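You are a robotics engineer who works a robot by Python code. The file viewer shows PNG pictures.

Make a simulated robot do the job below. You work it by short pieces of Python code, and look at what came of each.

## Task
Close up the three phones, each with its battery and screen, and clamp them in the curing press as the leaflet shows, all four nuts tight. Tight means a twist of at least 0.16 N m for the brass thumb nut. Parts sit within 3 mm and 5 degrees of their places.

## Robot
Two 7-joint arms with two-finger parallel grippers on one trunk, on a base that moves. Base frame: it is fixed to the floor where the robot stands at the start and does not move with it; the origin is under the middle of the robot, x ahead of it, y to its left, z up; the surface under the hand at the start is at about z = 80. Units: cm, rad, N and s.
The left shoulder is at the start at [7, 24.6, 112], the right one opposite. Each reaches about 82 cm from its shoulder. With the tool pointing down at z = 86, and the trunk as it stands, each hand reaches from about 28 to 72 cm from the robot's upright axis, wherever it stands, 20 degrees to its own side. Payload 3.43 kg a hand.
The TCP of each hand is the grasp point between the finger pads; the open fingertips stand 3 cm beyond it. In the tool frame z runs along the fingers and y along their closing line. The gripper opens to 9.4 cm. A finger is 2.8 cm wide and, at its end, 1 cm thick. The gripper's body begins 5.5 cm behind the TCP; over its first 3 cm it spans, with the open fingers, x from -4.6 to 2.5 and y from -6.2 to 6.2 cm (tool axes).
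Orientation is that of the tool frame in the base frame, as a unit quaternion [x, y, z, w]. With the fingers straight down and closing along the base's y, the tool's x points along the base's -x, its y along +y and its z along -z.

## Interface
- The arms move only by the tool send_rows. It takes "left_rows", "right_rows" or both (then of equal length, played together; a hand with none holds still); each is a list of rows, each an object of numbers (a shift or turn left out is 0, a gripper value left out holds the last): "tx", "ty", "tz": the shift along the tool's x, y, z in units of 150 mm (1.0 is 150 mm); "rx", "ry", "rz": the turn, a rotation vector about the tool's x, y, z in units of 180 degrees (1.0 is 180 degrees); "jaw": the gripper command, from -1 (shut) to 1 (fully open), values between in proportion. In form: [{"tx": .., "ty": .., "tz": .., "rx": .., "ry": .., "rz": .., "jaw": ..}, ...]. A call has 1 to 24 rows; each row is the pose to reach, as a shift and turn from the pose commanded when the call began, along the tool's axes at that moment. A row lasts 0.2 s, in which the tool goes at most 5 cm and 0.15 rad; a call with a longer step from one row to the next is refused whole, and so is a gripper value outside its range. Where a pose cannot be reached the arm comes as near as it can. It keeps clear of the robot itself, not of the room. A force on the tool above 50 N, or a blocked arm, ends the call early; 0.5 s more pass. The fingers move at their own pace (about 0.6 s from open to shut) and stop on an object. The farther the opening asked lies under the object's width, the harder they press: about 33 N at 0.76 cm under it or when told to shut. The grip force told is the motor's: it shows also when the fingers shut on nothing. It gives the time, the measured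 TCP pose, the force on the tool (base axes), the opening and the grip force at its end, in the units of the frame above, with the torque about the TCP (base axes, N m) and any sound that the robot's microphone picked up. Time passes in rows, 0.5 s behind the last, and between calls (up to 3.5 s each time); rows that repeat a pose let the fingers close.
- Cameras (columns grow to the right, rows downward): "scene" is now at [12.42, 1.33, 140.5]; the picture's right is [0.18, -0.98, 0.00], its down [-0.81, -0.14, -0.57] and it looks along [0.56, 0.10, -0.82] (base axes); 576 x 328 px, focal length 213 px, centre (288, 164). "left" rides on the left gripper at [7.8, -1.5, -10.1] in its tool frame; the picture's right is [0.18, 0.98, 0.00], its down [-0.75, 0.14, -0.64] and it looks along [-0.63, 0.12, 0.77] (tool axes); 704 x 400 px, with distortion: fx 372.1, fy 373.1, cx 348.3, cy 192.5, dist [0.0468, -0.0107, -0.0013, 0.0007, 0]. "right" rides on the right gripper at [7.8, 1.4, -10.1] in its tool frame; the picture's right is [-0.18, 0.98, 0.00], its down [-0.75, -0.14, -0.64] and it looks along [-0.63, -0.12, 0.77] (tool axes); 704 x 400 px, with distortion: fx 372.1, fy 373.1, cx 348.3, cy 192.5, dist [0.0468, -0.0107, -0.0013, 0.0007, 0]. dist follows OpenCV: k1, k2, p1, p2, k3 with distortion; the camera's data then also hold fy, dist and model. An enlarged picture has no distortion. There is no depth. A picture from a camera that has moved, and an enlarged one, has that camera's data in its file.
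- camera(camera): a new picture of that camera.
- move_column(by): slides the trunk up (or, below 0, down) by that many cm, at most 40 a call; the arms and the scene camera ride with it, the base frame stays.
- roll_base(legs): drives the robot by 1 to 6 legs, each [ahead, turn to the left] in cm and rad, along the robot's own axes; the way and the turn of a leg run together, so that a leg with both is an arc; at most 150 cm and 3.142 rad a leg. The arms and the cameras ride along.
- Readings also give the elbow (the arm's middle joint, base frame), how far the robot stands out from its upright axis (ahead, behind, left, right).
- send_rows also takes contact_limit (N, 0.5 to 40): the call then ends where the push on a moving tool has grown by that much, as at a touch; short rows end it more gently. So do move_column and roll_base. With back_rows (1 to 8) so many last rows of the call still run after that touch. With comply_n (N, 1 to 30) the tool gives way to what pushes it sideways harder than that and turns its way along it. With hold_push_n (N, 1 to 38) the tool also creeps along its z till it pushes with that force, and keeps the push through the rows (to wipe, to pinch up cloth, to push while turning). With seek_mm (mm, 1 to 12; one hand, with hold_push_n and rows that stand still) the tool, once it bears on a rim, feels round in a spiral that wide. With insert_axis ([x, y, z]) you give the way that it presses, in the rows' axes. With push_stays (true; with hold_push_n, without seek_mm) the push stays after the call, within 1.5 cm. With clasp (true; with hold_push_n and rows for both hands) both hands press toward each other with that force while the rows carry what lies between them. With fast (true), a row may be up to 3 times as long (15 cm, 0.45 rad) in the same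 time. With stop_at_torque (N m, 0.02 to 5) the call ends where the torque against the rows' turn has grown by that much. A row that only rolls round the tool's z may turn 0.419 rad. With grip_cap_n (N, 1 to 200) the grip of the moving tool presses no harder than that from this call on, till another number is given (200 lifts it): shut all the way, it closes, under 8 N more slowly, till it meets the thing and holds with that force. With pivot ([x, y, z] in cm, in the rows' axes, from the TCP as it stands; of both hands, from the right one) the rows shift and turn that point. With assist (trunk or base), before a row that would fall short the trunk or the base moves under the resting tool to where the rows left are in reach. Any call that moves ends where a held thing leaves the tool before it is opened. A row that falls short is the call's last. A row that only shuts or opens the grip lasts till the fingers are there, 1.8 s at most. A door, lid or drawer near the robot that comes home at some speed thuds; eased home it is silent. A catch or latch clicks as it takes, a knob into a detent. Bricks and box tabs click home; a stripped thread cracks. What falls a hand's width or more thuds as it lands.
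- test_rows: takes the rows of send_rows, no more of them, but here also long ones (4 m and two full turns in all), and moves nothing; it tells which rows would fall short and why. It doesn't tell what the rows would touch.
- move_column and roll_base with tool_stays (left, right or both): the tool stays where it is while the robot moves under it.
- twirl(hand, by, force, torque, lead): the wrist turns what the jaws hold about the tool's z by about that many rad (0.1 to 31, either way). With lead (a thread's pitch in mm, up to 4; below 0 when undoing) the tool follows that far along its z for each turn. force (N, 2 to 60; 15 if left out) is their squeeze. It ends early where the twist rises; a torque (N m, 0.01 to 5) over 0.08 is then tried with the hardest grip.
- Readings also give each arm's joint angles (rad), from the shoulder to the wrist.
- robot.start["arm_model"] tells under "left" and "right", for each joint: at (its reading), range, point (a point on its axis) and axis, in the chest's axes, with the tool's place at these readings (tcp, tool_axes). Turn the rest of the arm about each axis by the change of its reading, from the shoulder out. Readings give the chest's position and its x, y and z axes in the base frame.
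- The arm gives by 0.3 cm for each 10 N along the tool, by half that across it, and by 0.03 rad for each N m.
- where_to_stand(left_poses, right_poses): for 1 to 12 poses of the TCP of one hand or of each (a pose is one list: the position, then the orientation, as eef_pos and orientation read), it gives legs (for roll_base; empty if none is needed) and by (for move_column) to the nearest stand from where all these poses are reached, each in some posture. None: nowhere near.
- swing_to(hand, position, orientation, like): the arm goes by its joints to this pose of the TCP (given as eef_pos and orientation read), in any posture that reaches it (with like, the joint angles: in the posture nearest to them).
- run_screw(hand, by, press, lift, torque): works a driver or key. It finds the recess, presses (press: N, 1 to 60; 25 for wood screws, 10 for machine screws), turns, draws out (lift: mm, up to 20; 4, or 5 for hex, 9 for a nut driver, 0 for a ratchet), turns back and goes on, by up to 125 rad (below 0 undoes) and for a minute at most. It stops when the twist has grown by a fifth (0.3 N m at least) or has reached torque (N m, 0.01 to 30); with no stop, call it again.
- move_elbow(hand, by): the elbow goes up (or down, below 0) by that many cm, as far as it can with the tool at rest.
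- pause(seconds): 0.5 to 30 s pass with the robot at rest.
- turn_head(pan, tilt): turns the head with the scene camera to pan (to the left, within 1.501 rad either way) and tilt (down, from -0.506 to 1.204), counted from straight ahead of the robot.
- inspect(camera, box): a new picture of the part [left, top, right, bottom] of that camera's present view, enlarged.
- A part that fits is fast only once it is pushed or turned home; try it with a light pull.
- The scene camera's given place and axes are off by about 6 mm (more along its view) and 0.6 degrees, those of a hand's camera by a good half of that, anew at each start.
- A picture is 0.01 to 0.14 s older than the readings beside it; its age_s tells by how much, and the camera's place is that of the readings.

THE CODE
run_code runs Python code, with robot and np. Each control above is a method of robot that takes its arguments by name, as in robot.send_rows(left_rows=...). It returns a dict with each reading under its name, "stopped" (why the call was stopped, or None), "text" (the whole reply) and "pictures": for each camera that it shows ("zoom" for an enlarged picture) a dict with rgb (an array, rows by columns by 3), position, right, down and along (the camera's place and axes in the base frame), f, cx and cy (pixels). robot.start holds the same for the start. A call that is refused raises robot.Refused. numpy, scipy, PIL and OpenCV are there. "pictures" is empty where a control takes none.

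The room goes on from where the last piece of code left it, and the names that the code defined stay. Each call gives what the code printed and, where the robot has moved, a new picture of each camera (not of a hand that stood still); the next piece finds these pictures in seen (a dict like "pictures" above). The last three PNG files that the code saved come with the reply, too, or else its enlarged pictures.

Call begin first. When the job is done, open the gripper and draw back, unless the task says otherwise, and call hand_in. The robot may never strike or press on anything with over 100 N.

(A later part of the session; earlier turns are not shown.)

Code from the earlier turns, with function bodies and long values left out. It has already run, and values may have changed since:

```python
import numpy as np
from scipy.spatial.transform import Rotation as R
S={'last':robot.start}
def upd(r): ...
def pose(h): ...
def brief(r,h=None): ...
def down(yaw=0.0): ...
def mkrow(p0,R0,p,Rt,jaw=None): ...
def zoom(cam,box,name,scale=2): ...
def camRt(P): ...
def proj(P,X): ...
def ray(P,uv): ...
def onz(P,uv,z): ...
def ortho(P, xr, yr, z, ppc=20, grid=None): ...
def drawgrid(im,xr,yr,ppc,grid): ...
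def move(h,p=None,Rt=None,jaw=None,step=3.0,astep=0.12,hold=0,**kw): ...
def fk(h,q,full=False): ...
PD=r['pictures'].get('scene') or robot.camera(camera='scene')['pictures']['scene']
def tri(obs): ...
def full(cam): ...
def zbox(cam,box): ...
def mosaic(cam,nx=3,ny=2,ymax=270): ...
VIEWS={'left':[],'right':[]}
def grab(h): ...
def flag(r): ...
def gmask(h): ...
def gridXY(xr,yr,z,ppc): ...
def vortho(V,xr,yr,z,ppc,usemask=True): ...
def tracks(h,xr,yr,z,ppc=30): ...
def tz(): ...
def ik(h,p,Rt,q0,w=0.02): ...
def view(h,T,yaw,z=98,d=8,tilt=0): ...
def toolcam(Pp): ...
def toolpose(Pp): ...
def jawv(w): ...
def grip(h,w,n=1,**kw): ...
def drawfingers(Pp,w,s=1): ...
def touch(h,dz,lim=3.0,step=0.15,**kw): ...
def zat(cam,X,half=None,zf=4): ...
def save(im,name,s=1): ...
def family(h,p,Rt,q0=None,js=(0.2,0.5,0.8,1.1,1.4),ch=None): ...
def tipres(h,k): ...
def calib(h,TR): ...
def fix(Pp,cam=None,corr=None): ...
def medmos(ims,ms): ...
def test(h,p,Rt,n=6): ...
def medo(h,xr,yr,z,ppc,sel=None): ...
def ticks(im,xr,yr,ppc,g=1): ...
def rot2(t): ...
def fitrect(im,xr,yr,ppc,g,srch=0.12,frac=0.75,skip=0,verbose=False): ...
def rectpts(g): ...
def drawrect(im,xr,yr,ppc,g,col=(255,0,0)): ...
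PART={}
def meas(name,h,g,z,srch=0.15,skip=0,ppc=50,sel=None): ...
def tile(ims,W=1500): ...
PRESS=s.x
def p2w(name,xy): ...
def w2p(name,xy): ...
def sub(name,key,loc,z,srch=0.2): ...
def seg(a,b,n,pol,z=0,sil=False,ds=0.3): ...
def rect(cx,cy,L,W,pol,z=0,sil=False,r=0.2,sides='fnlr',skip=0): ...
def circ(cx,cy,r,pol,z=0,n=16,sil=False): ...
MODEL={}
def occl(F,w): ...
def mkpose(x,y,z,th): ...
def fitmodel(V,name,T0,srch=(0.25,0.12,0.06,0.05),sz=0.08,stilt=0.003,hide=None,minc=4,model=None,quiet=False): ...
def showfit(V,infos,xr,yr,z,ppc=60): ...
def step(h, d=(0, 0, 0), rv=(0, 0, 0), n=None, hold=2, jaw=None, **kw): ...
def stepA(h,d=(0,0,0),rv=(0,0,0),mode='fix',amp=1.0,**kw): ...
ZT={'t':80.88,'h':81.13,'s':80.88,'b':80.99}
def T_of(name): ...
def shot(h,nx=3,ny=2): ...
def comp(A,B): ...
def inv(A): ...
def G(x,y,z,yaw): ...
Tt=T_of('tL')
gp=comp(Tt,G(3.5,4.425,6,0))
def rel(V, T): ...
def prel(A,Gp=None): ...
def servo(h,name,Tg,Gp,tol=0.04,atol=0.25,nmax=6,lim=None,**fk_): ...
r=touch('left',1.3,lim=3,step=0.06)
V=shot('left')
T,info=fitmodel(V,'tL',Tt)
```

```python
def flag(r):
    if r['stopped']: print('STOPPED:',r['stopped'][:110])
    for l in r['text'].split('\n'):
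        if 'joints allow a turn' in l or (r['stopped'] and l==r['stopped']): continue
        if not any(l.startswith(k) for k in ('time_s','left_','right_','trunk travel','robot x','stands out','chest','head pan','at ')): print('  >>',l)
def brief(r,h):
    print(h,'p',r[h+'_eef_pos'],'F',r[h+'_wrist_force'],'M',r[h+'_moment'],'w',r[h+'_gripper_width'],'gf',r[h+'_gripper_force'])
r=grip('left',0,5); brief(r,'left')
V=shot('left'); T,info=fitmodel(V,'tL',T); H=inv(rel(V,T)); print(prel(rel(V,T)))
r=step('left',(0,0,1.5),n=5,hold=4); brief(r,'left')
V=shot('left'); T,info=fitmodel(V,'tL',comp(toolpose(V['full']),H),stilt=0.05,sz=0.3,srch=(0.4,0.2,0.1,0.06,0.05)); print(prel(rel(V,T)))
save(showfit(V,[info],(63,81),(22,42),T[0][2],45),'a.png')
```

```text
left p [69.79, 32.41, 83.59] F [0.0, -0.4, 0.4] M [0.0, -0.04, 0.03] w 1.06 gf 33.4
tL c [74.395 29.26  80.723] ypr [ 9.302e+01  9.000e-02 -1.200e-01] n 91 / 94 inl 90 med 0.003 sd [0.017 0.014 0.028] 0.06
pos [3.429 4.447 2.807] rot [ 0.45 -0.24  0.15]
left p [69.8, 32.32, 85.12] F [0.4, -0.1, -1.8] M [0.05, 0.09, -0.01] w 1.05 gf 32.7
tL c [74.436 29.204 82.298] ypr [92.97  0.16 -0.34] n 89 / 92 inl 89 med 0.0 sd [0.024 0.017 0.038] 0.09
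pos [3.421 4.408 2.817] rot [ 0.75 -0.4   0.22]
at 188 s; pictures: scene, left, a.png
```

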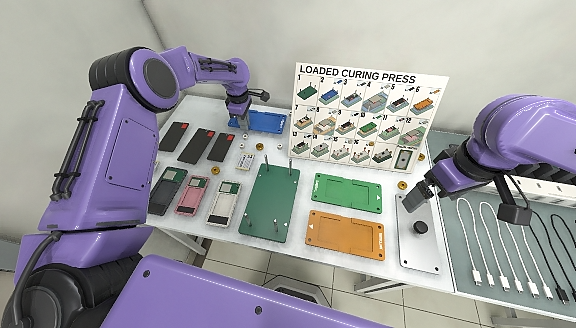

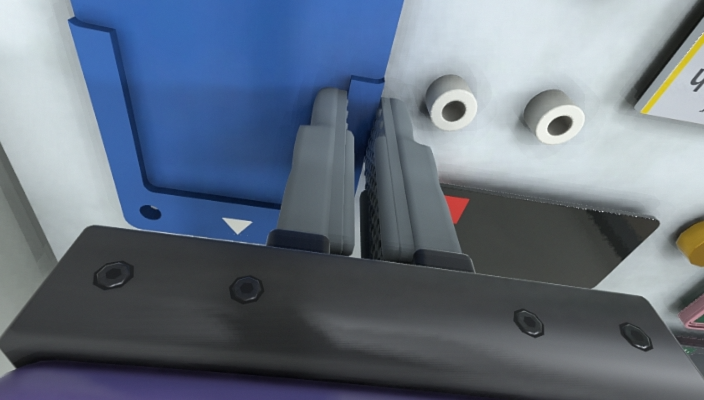

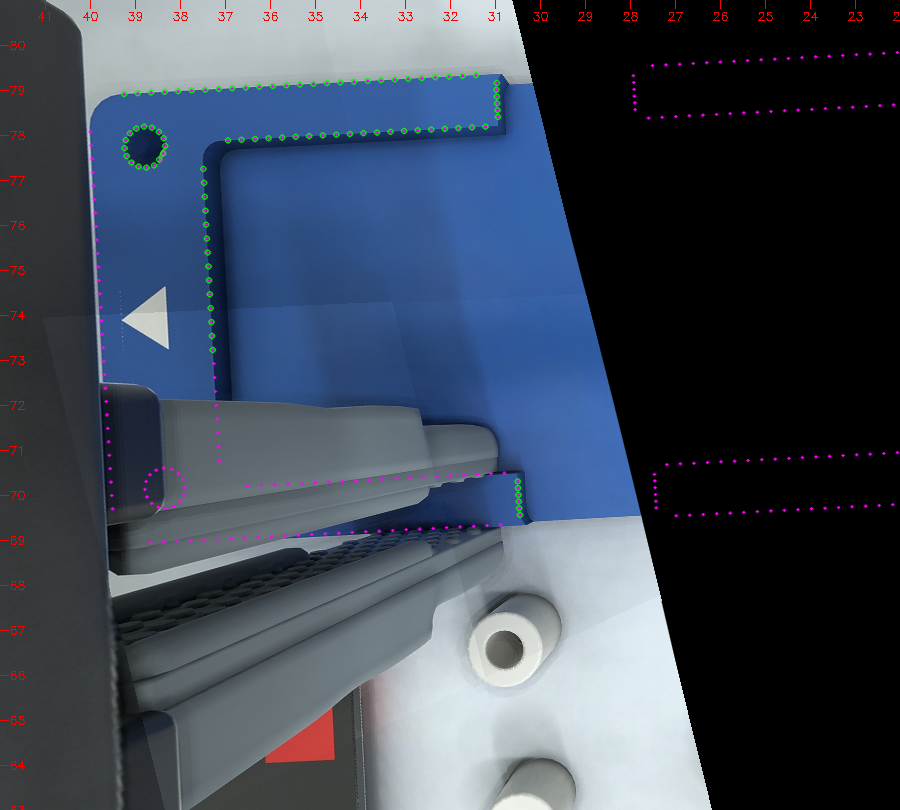

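```python
for i in (8,9,10):
    Vv=VIEWS['left'][i]; Vv['occ']=255-gmask('left')
    T_,inf=fitmodel(Vv,'tL',Tt,sz=0.005,stilt=0.0005)
    loc=T_[1].inv().apply(inf['hit']-T_[0]); m=np.abs(np.abs(loc[:,0])-1.52)<0.12; print(np.abs(loc[m,0]).round(2))
H=inv(rel(V,T))
r=move('left',[69.5,32.5,95],step=1.5)
r=move('left',[55,32,95.5],step=2)
TP=mkpose(PRESS[0],PRESS[1],92.5,PRESS[2]); tg=comp(TP,inv(H)); print(tg[0])
r=move('left',[53,30,95.5],tg[1],astep=0.08)
r=move('left',tg[0],tg[1],step=1.5,hold=3,contact_limit=6); brief(r,'left')
V=shot('left'); T,info=fitmodel(V,'tL',comp(toolpose(V['full']),H),stilt=0.02,sz=0.3); print(prel(rel(V,T)))
save(showfit(V,[info],(40,58),(5,24),T[0][2],45),'a.png')
```

```text
tL c [74.341 29.187 80.88 ] ypr [93.03 -0.   -0.  ] n 82 / 94 inl 82 med 0.004 sd [0.01  0.003 0.005] 0.06
[]
tL c [74.339 29.182 80.884] ypr [ 9.306e+01 -0.000e+00 -3.000e-02] n 224 / 258 inl 224 med 0.004 sd [0.004 0.003 0.004] 0.02
[]
tL c [74.343 29.189 80.88 ] ypr [9.306e+01 1.000e-02 1.000e-02] n 266 / 296 inl 266 med 0.0 sd [0.003 0.002 0.004] 0.02
[]
[47.8487229  18.77237249 95.31733725]
left p [47.98, 18.46, 95.25] F [0.5, 0.0, -1.9] M [0.07, -0.02, 0.02] w 1.05 gf 33.1
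tL c [44.759 14.073 92.571] ypr [ 2.75  0.25 -0.02] n 92 / 95 inl 89 med 0.003 sd [0.015 0.019 0.031] 0.08
pos [3.434 4.378 2.763] rot [ 0.64 -0.65  0.24]
at 202 s; pictures: scene, left, a.png
```

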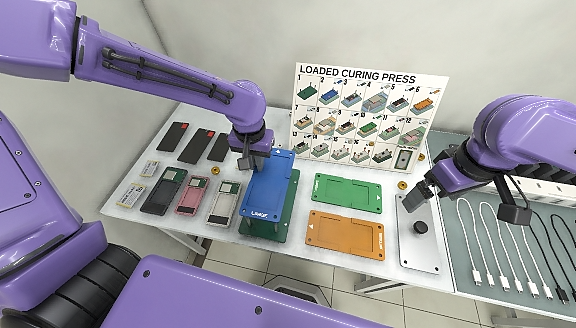

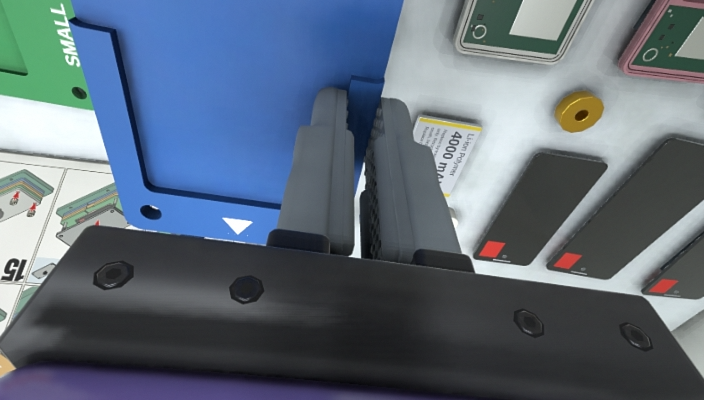

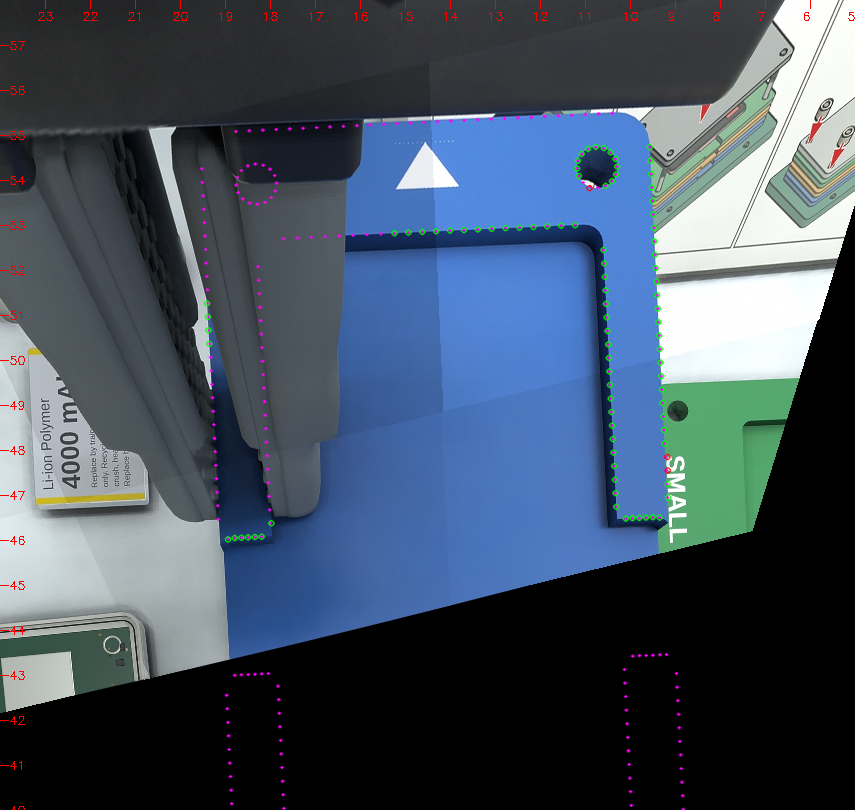

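```python
for k_ in 'LMS':
    M=MODEL['t'+k_]; m=np.abs(np.abs(M[:,0])-1.525)<1e-6; M[m,0]=np.sign(M[m,0])*1.6
for Vv in VIEWS['left']: Vv['occ']=255-gmask('left')
for Vv in VIEWS['right']: Vv['occ']=255-gmask('right')
import io, contextlib
def remeasure(n,h='left'):
    out=[]
    for Vv in VIEWS[h]:
        with contextlib.redirect_stdout(io.StringIO()):
            T_,inf=fitmodel(Vv,n,T_of(n),srch=(0.1,0.06,0.05),sz=0.003,stilt=0.0003,quiet=True)
        if inf is not None and inf['sd'][:2].max()<0.012 and (np.abs(inf['e'])<0.025).sum()>40: out.append(np.r_[T_[0][:2],T_[1].as_euler('ZYX',degrees=True)[0]])
    out=np.array(out); print(n,len(out),PART[n][:3].round(3),np.median(out,0).round(3),out.std(0).round(3)); PART[n][:3]=np.median(out,0)
for n in ('hL','hM','hS','bL','bM','bS','sL','sM','sS','tM','tS'): remeasure(n)
```

```text
hL 9 [39.004 47.43   2.78 ] [39.007 47.437  2.771] [0.005 0.014 0.086]
hM 13 [39.904 27.695  5.63 ] [39.914 27.69   5.676] [0.002 0.005 0.019]
hS 10 [39.673 38.265  6.08 ] [39.677 38.27   6.13 ] [0.003 0.005 0.033]
bL 2 [34.703 56.575 -0.253] [34.7   56.581 -0.322] [0.    0.001 0.002]
bM 8 [55.725 27.246  2.85 ] [55.72  27.243  2.822] [0.003 0.01  0.091]
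numpy/_core/fromnumeric.py:3860: RuntimeWarning: Mean of empty slice.
  return _methods._mean(a, axis=axis, dtype=dtype,
numpy/_core/_methods.py:144: RuntimeWarning: invalid value encountered in scalar divide
  ret = ret.dtype.type(ret / rcount)
numpy/_core/_methods.py:222: RuntimeWarning: Degrees of freedom <= 0 for slice
  ret = _var(a, axis=axis, dtype=dtype, out=out, ddof=ddof,
numpy/_core/_methods.py:180: RuntimeWarning: invalid value encountered in divide
  arrmean = um.true_divide(arrmean, div, out=arrmean,
numpy/_core/_methods.py:214: RuntimeWarning: invalid value encountered in scalar divide
  ret = ret.dtype.type(ret / rcount)
bS 0 [44.749 57.116  9.575] nan nan
sL 6 [57.931 46.655 -0.557] [57.936 46.669 -0.552] [0.01  0.005 0.043]
sM 2 [59.663 57.432  5.879] [59.66  57.457  5.88 ] [0.007 0.004 0.043]
sS 3 [59.549 37.912  2.816] [59.558 37.92   2.817] [0.006 0.008 0.029]
code33:46: RuntimeWarning: invalid value encountered in cast
  uv=np.round(proj(F,X+N*dd)).astype(int); ins=(uv[:,0]>=0)&(uv[:,0]<704)&(uv[:,1]>=0)&(uv[:,1]<400); ok&=ins
tM 5 [39.812 -8.682 92.753] [39.8   -8.679 92.789] [0.007 0.005 0.027]
tS 5 [ 52.99   -7.804 -87.576] [ 52.953  -7.795 -87.552] [0.003 0.006 0.016]
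at 202 s; pictures: none, as the robot has not moved
```

```python
PART['bS'][:3]=[44.752,57.125,9.575]
STATIC={n:T_of(n) for n in ('hL','hM','hS','bL','bM','bS','sL','sM','sS','tM','tS')}
def xf(M,T):
    M=M.copy(); M[:,:3]=T[1].apply(M[:,:3])+T[0]; M[:,3:5]=T[1].apply(np.c_[M[:,3:5],np.zeros(len(M))])[:,:2]; return M
def hider(T,L,W,zs=(0,),mg=0.15):
    def f(X,cam):
        Xl=T[1].inv().apply(X-T[0]); cl=T[1].inv().apply(cam-T[0]); o=np.zeros(len(X),bool)
        for z in zs:
            Y=cl+(Xl-cl)*((z-cl[2])/(Xl[:,2]-cl[2]))[:,None]; o|=(np.abs(Y[:,0])<L/2+mg)&(np.abs(Y[:,1])<W/2+mg)&(Xl[:,2]<z)
        return o
    return f
def localize(V,hide=None,names=None,quiet=False):
    # returns the true tool pose in the map, and the map's pose in the reading frame
    p,Rt=toolpose(V['full']); o=np.array([p[0],p[1],81.0])
    M=np.vstack([xf(MODEL[n],T) for n,T in STATIC.items() if names is None or n in names]); M[:,:3]-=o
    T,info=fitmodel(V,'map',(o,R.identity()),model=M,srch=(0.3,0.12,0.06,0.05),sz=0.08,stilt=0.002,hide=hide,quiet=quiet)
    Tm=comp(T,(-o,R.identity()))
    return comp(inv(Tm),(p,Rt)),Tm,info
def ptxt(T): return '%s ypr %s'%(T[0].round(3),T[1].as_euler('ZYX',degrees=True).round(2))
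def held(V,name,H,**kw):
    T,info=fitmodel(V,name,comp(toolpose(V['full']),H),**{'stilt':0.01,'sz':0.15,'quiet':True,**kw}); return T,inv(rel(V,T)),info
for it in range(4):
    V=shot('left'); T,H,info=held(V,'tL',H)
    tool,Tm,inf2=localize(V,hider(T,21.2,10,(0,-0.8))); Tw=comp(tool,H); print('tray',ptxt(Tw),'H',prel(inv(H)))
    TP=mkpose(PRESS[0],PRESS[1],90.95,PRESS[2]); tg=comp(TP,inv(H)); d=tg[0]-tool[0]; rv=(tg[1]*tool[1].inv()).as_rotvec()
    if np.abs(TP[0]-Tw[0]).max()<0.07 and np.degrees(np.abs(rv)).max()<0.3: break
    r=step('left',d,rv,contact_limit=4)
save(showfit(V,[inf2],(42,68),(0,48),80.95,25),'a.png')
save(zat('scene',[44.6,14,91],zf=5),'b.png',2)
```

```text
map c [48.061 18.567 81.108] ypr [ 0.01 -0.05  0.  ] n 263 / 333 inl 262 med 0.001 sd [0.002 0.004 0.004] 0.01
tray [44.632 14.086 92.446] ypr [ 3.05 -0.31  0.45] H pos [3.554 4.41  2.71 ] rot [ 0.18 -0.04 -0.08]
map c [48.215 18.688 81.03 ] ypr [-0.03  0.04  0.05] n 198 / 234 inl 198 med 0.001 sd [0.003 0.004 0.005] 0.01
tray [44.698 14.24  91.074] ypr [ 3.06 -0.14 -0.05] H pos [3.558 4.418 2.703] rot [ 0.09 -0.   -0.1 ]
map c [48.099 18.576 80.943] ypr [ 0.02 -0.02 -0.03] n 194 / 233 inl 194 med 0.001 sd [0.003 0.005 0.005] 0.01
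tray [44.614 14.2   90.931] ypr [ 3.06 -0.22 -0.  ] H pos [3.56  4.42  2.701] rot [ 0.06  0.01 -0.11]
at 204 s; pictures: scene, left, a.png, b.png
```

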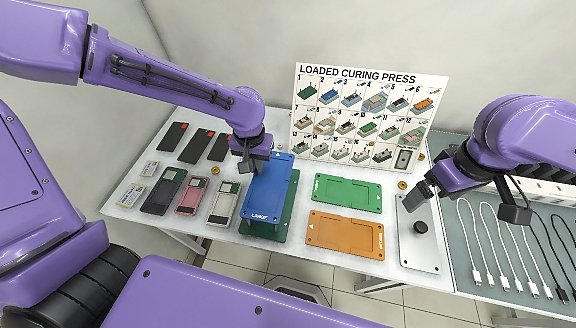

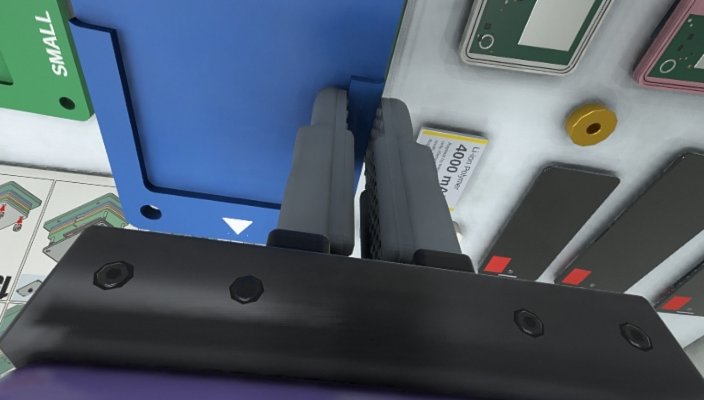

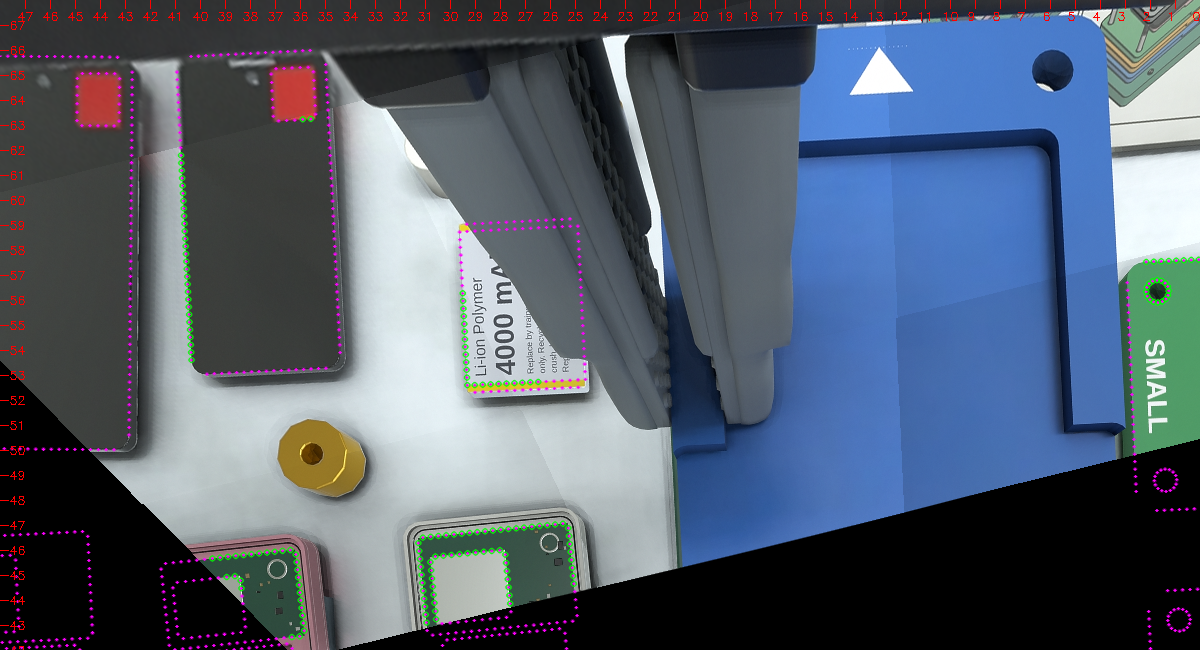

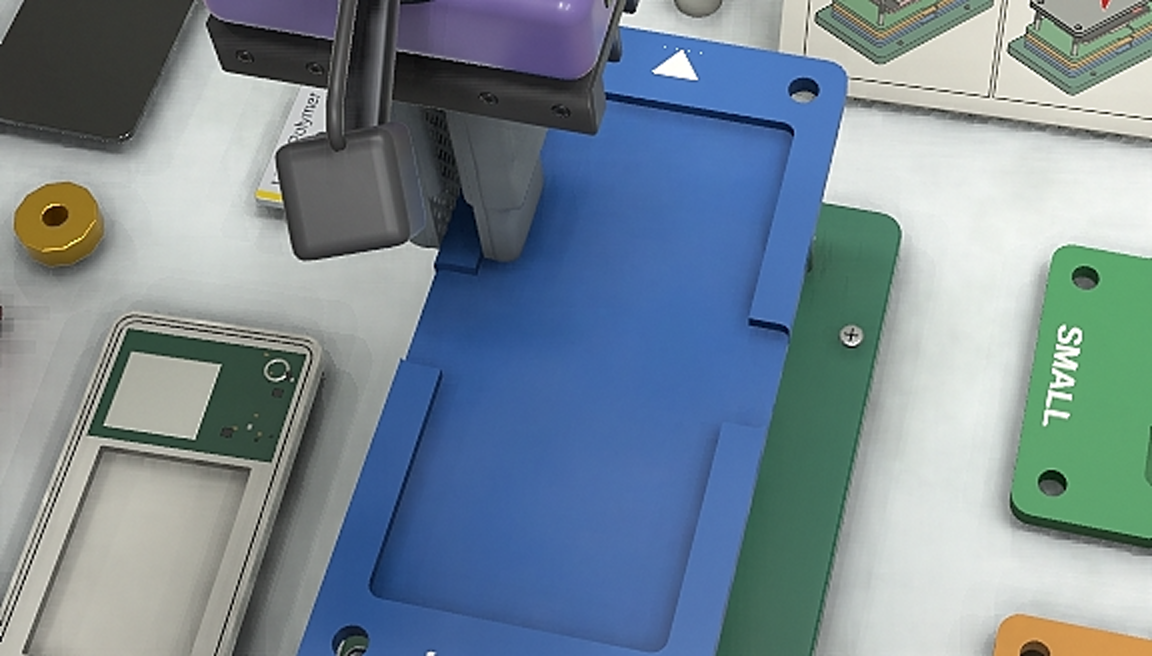

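```python
def touch(h,dz,lim=3.0,stp=0.15,d=(0,0),rv=(0,0,0),**kw):
    p0,R0=pose(h); n=min(24,max(1,int(np.ceil(abs(dz)/stp))))
    Rt=R.from_rotvec(rv)*R0
    rows=[mkrow(p0,R0,p0+[d[0],d[1],-dz*i/n],Rt) for i in range(1,n+1)]
    r=upd(robot.send_rows(**{h+'_rows':rows},contact_limit=lim,**kw)); flag(r); brief(r,h); return r
def where(h,name,H,L=21.2,W=10,zs=(0,-0.8)):
    V=shot(h); T,H2,info=held(V,name,H); tool,Tm,inf2=localize(V,hider(T,L,W,zs),quiet=True); Tw=comp(tool,H2)
    print(name,ptxt(Tw),'| H',prel(inv(H2)),'| map inl',None if inf2 is None else (np.abs(inf2['e'])<0.025).sum()); return V,tool,Tw,H2
r=touch('left',1.6,3,0.08,rv=(0,0,np.radians(-0.15)))
V,tool,Tw,H=where('left','tL',H)
save(zat('scene',[44.6,14,89],zf=3),'b.png',2)
```

```text
STOPPED: stopped in row 19 (left hand): the force on the tool changed by as much as was asked; the commanded pose now l
left p [47.95, 18.7, 92.49] F [1.0, -0.6, -1.2] M [0.04, -0.08, 0.12] w 1.05 gf 32.9
tL [44.558 14.254 89.663] ypr [ 2.75 -0.38  0.13] | H pos [3.559 4.422 2.704] rot [ 0.05  0.02 -0.16] | map inl 165
at 208 s; pictures: scene, left, b.png
```

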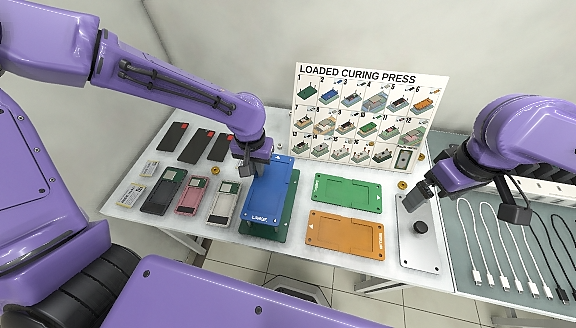

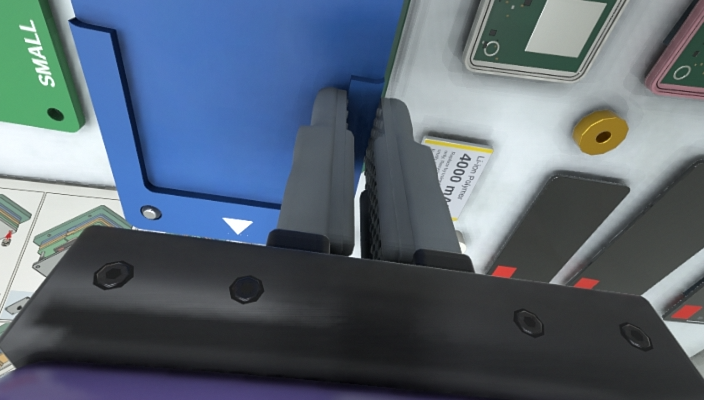

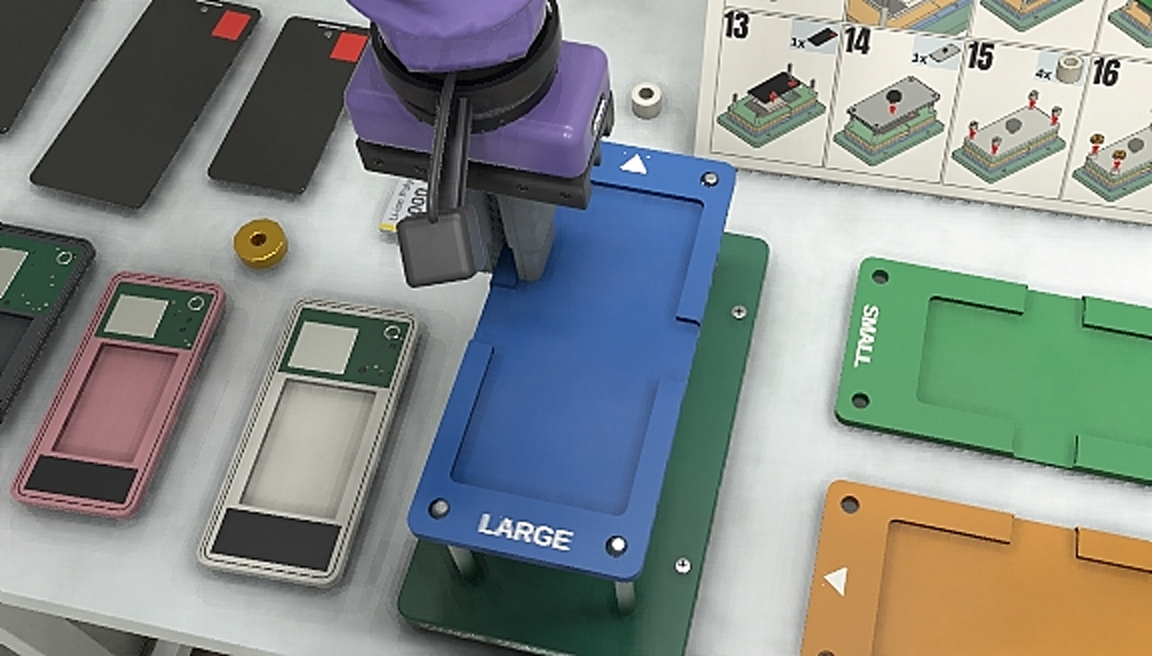

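```python
def slide(h,name,H,zend,lim=7,n=8,L=21.2,W=10):
    for it in range(n):
        V,tool,Tw,H=where(h,name,H,L,W)
        TP=mkpose(PRESS[0],PRESS[1],Tw[0][2],PRESS[2]); tg=comp(TP,inv(H)); d=tg[0]-tool[0]; rv=(tg[1]*tool[1].inv()).as_rotvec()
        dz=Tw[0][2]-zend
        if dz<0.15: break
        r=touch(h,min(dz,2.5)-d[2],lim,0.2,d=d[:2]*0.7,rv=rv*0.6)
    return V,tool,Tw,H
V,tool,Tw,H=slide('left','tL',H,82.5)
save(zat('scene',[44.6,14,85],zf=3),'b.png',2)
```

```text
tL [44.558 14.256 89.665] ypr [ 2.74 -0.37  0.11] | H pos [3.558 4.418 2.705] rot [ 0.08  0.01 -0.15] | map inl 165
left p [47.89, 18.77, 89.71] F [0.1, 0.3, -1.7] M [0.07, -0.01, 0.0] w 1.05 gf 32.6
tL [44.571 14.204 87.047] ypr [2.81 0.12 0.13] | H pos [3.558 4.421 2.702] rot [ 0.04 -0.01 -0.16] | map inl 154
left p [47.9, 18.73, 87.37] F [0.6, 1.2, -0.9] M [0.11, -0.1, -0.01] w 1.05 gf 33.3
tL [44.578 14.195 84.534] ypr [2.87 0.05 0.26] | H pos [3.56  4.423 2.698] rot [-0.02  0.   -0.15] | map inl 147
left p [48.05, 18.75, 85.35] F [-0.3, -0.3, -1.4] M [0.07, -0.04, 0.0] w 1.05 gf 32.8
tL [44.695 14.174 82.54 ] ypr [ 2.82  0.   -0.09] | H pos [3.561 4.425 2.696] rot [-0.04 -0.02 -0.14] | map inl 112
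at 217 s; pictures: scene, left, b.png
```

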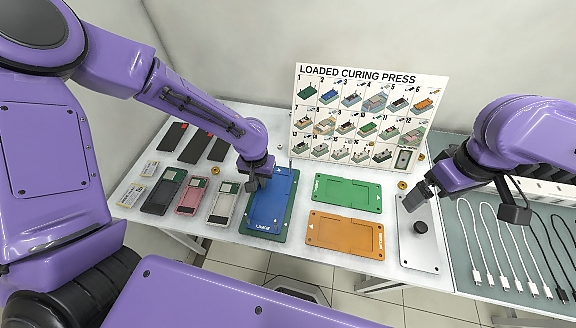

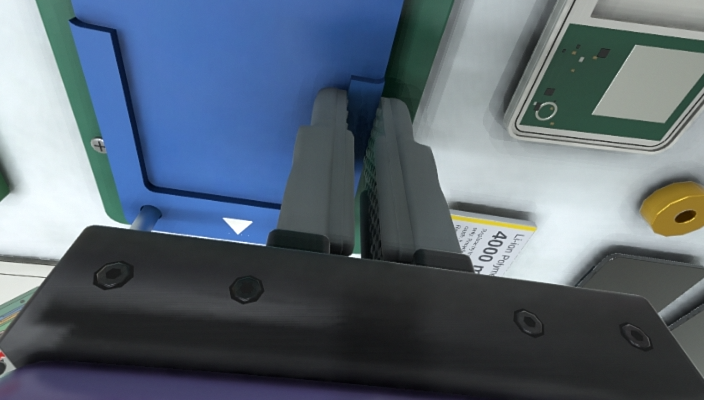

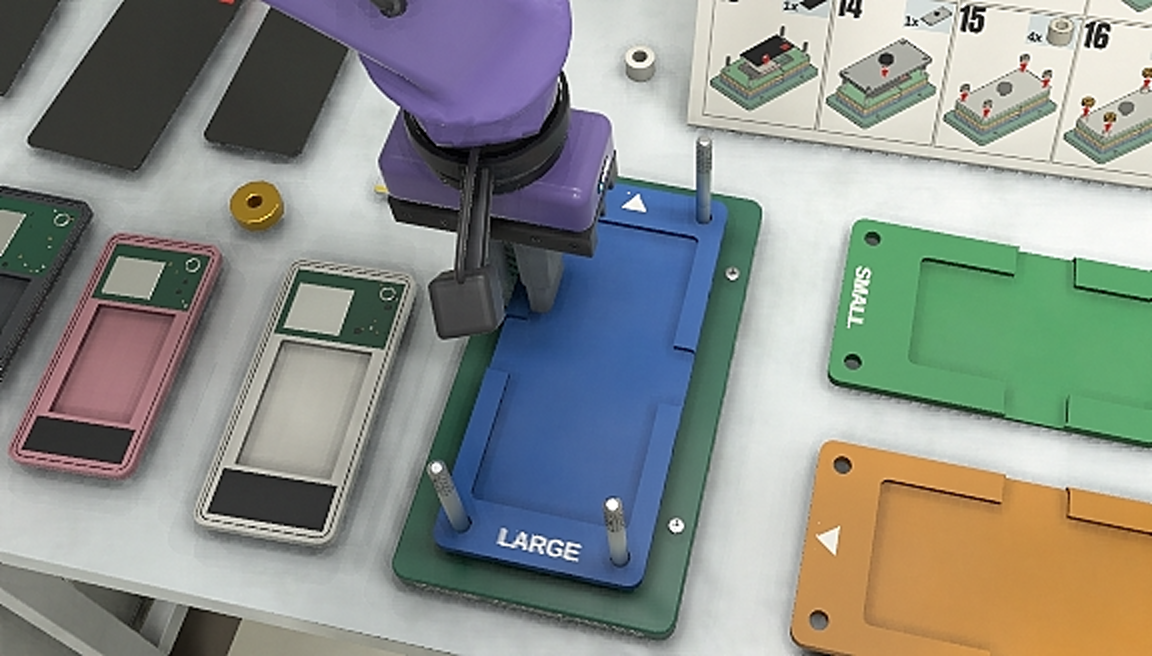

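```python
r=touch('left',0.9,5,0.07)
V,tool,Tw,H=where('left','tL',H)
r=grip('left',2.2,3); brief(r,'left')
r=step('left',(0,0,3),contact_limit=5)
r=move('left',[44,15,95],down(PRESS[2]),jaw=1,hold=2)
def look(h,name,Tg,**kw):
    V=shot(h); tool,Tm,inf2=localize(V,quiet=True,names=[n for n in STATIC if n!=name]); T,info=fitmodel(V,name,comp(Tm,Tg),quiet=True,**kw)
    Tw=comp(inv(Tm),T)
    print(name,ptxt(Tw),'inl',None if info is None else ((np.abs(info['e'])<0.025).sum(),info['ok'].sum(),info['sd'][:3].round(3)),'map',None if inf2 is None else (np.abs(inf2['e'])<0.025).sum()); return V,Tw,info
V,TtL,info=look('left','tL',mkpose(PRESS[0],PRESS[1],82.06,PRESS[2]),stilt=0.01)
save(showfit(V,[info],(33,58),(5,24),82.06,40),'a.png')
```

```text
STOPPED: stopped in row 6 (left hand): the force on the tool changed by as much as was asked; the commanded pose now li
left p [47.99, 18.64, 85.15] F [-0.9, 0.8, -1.7] M [0.1, -0.07, 0.0] w 1.05 gf 33.1
tL [44.682 14.174 82.325] ypr [ 2.82  0.01 -0.14] | H pos [3.562 4.425 2.696] rot [-0.05 -0.01 -0.14] | map inl 110
left p [48.01, 18.63, 85.13] F [0.5, 0.3, 0.7] M [0.02, -0.06, 0.0] w 2.17 gf 0.1
tL [44.703 14.184 82.267] ypr [ 2.76 -0.05 -0.06] inl (np.int64(201), np.int64(214), array([0.004, 0.003, 0.011])) map 274
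at 223 s; pictures: scene, left, a.png
```

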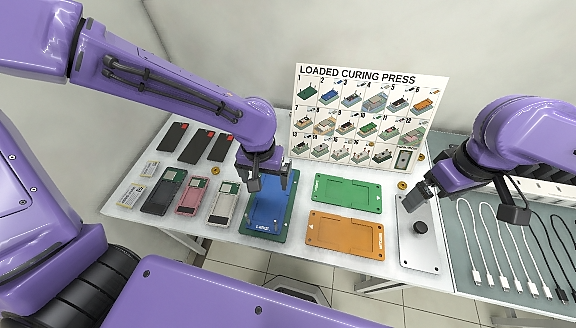

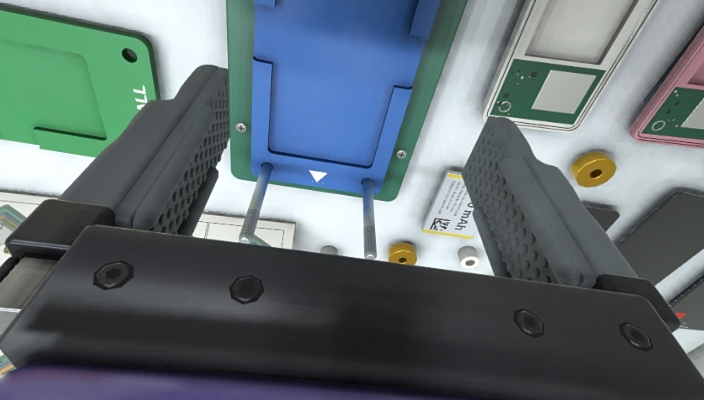

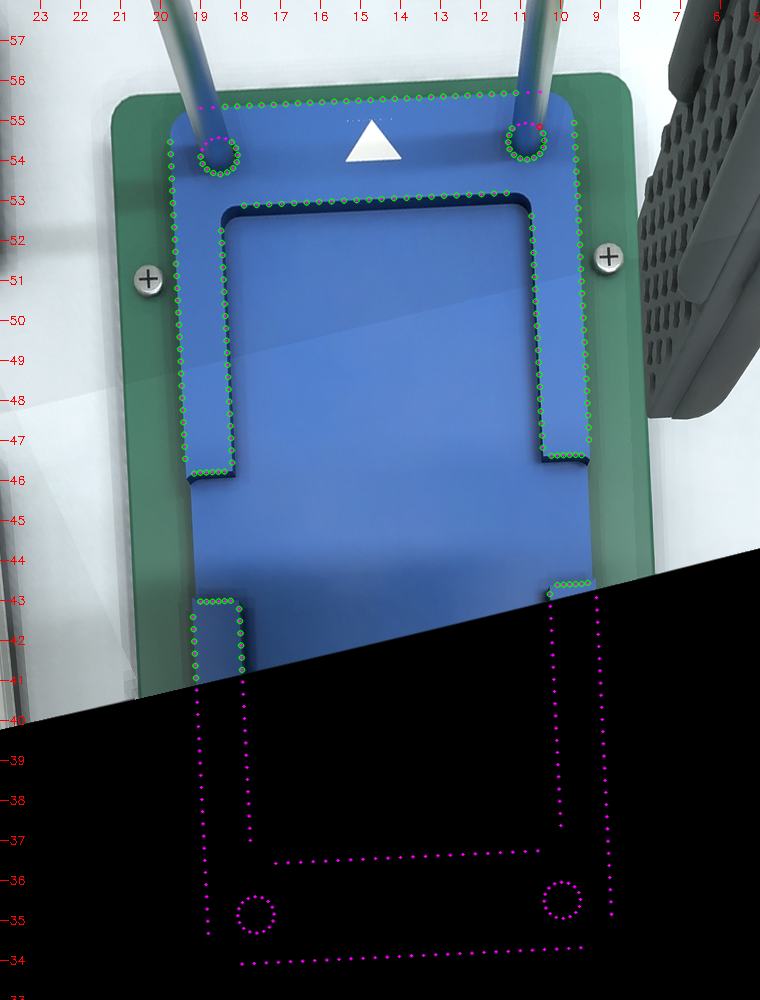

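```python
r=move('left',[44.7,14.2,88],down(PRESS[2]),jaw=jawv(1.0)); r=move('left',[44.7,14.2,85.6],down(PRESS[2]),contact_limit=4)
r=touch('left',1.2,6,0.06)
for i in range(3):
    V=shot('left'); T,info=fitmodel(V,'tL',TtL,stilt=0.003,quiet=True); tool,Tm,inf2=localize(V,hider(T,21.2,10,(0,-0.8)),quiet=True)
    print('tool in tray',prel(rel(V,T)),'tool z in map',tool[0][2].round(3),'tray',ptxt(comp(inv(Tm),T)))
    if i<2:
        r=step('left',(0,0,-0.08),n=1,hold=4); brief(r,'left')
r=step('left',(0,0,4))
r=move('left',[44,15,95],down(PRESS[2]),jaw=1,hold=2)
V,TtL,info=look('left','tL',TtL,stilt=0.01)
save(zat('right',[44.6,9,82],zf=6),'a.png',1.5)
```

```text
STOPPED: stopped in row 16 (left hand): the force on the tool changed by as much as was asked; the commanded pose now l
left p [44.84, 14.14, 84.93] F [-0.1, -0.4, 0.2] M [0.0, -0.02, 0.01] w 0.96 gf 0.0
tool in tray pos [0.218 0.093 2.691] rot [-0.11  0.05 -0.07] tool z in map 84.963 tray [44.703 14.174 82.272] ypr [ 2.77 -0.   -0.04]
left p [44.84, 14.14, 84.93] F [0.6, 0.2, 2.4] M [0.07, -0.02, 0.0] w 0.96 gf 0.3
tool in tray pos [0.217 0.088 2.686] rot [-0.1   0.02 -0.06] tool z in map 84.959 tray [44.704 14.173 82.273] ypr [ 2.78 -0.01 -0.05]
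left p [44.84, 14.11, 84.93] F [-1.3, 2.5, 3.9] M [0.08, -0.01, 0.02] w 0.98 gf 1.0
tool in tray pos [0.22  0.064 2.685] rot [-0.06  0.   -0.02] tool z in map 84.957 tray [44.705 14.171 82.272] ypr [ 2.77 -0.02 -0.01]
tL [44.702 14.177 82.274] ypr [ 2.75 -0.03 -0.04] inl (np.int64(201), np.int64(214), array([0.004, 0.003, 0.011])) map 283
at 234 s; pictures: scene, left, a.png
```

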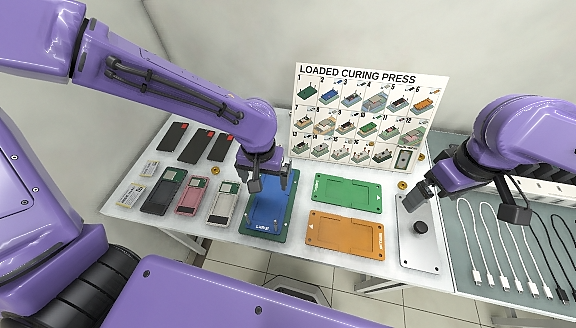

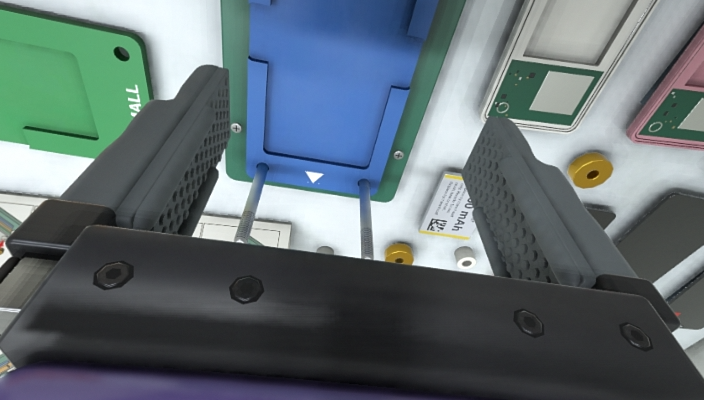

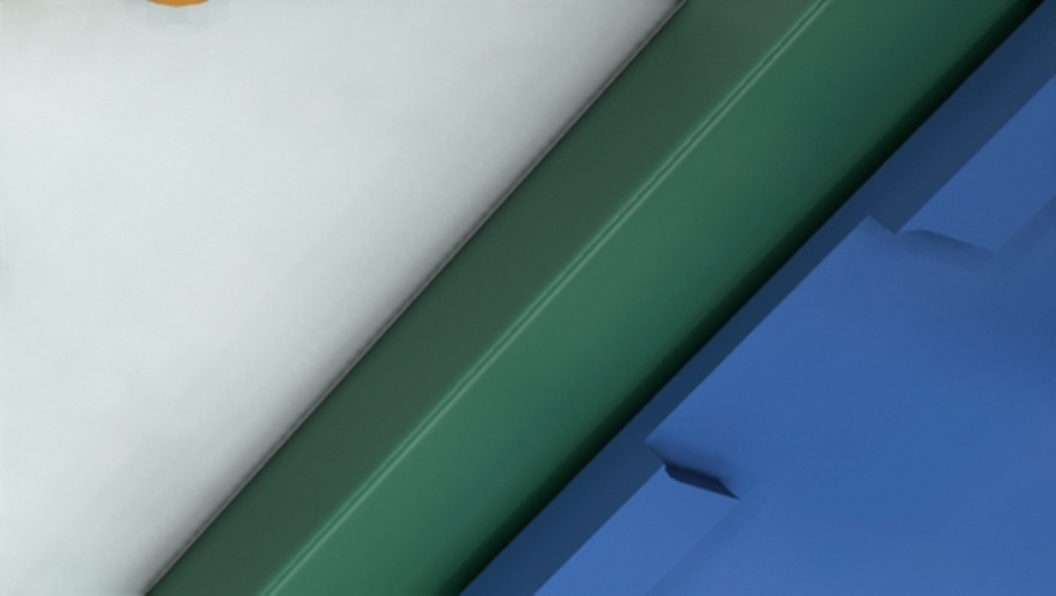

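```python
STATIC['tL']=TtL
Th=T_of('hL'); gp=comp(Th,G(0,0,6,0))
test('left',gp[0]+[0,0,8],gp[1]); family('left',gp[0]-[0,0,3.3],gp[1],js=(0.1,0.4,0.7))
Tb=T_of('bL'); gb=comp(Tb,G(0,0,3,90)); family('left',gb[0],gb[1],js=(0.1,0.4,0.7,1.0))
r=move('left',[42,24,97],gp[1]); r=move('left',gp[0]+[0,0,8],gp[1],jaw=jawv(8.7)); print(r['left_joint angles'],r['stands out'])
r=move('left',gp[0],gp[1],hold=2,contact_limit=6); print(r['left_joint angles'],r['stands out'])
V=shot('left'); T,info=fitmodel(V,'hL',Th); print(prel(rel(V,T))); save(showfit(V,[info],(30,50),(38,58),81.13,40),'a.png')
```

```text
every row is in reach
   [ 2.37  0.1  -0.72  2.15  1.12 -0.6  -1.31] err 0.00 elbow [ 35.5  29.5 131. ]
   [ 2.62  0.4  -0.63  2.15  0.17 -0.4  -0.65] err 0.00 elbow [ 29.1  37.5 133.3]
   [ 2.86  0.7  -0.61  2.15 -0.72 -0.55  0.15] err 0.00 elbow [ 22.   44.6 131.7]
   [ 2.01  0.1  -1.06  1.99  1.62 -1.07 -0.04] err 0.00 elbow [ 40.4  30.1 122.9]
   [ 2.46  0.4  -0.89  1.99  0.81 -0.6   0.21] err 0.00 elbow [ 31.7  38.1 130.8]
   [ 2.87  0.7  -0.87  1.99 -0.31 -0.55  1.07] err 0.00 elbow [ 21.3  45.  131.5]
   [ 2.97  0.76 -0.88  1.99 -0.49 -0.6   1.23] err 0.00 elbow [ 19.2  46.2 130.9]
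[2.396, 2.033, 1.007, 2.189, -0.752, -2.499, 1.257] [43.7, 27.2, 58.2, 56.4]
[2.532, 2.215, 0.73, 2.18, -1.101, -2.386, 1.079] [43.7, 27.2, 56.0, 56.4]
hL c [38.985 47.481 81.141] ypr [ 2.61  0.02 -0.03] n 167 / 169 inl 157 med 0.005 sd [0.008 0.003 0.013] 0.04
pos [-0.097 -0.02   6.195] rot [ 0.19  0.16 -0.13]
at 241 s; pictures: scene, left, a.png
```

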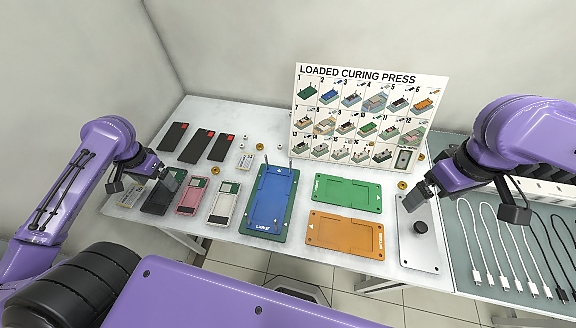

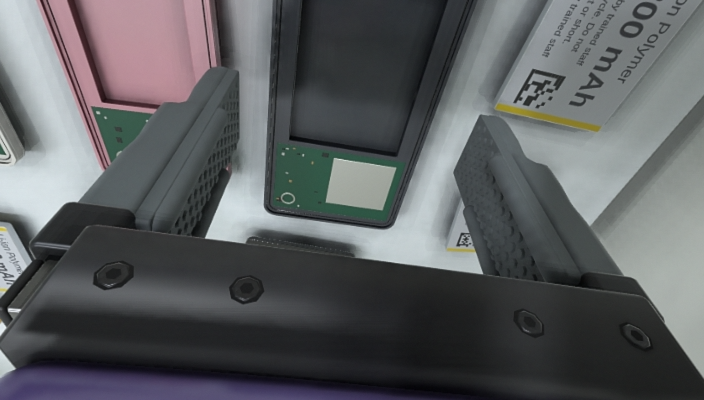

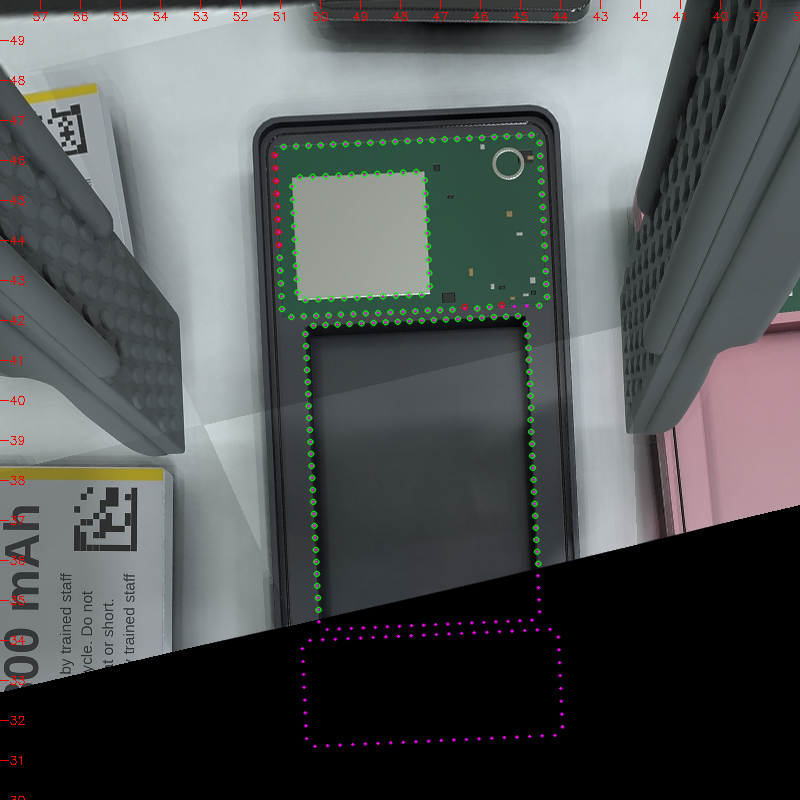

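```python
print(S['last']['left_elbow'])
F1=full('scene'); A=zbox('scene',[130,0,230,110]); save(A,'a.png',2); 
B=zbox('scene',[130,215,260,290]); save(B,'b.png',2)
save(PD['rgb'][170:240,150:270],'c.png',8)
```

```text
[6.94, 48.94, 97.75]
at 241 s; pictures: a.png, b.png, c.png
```

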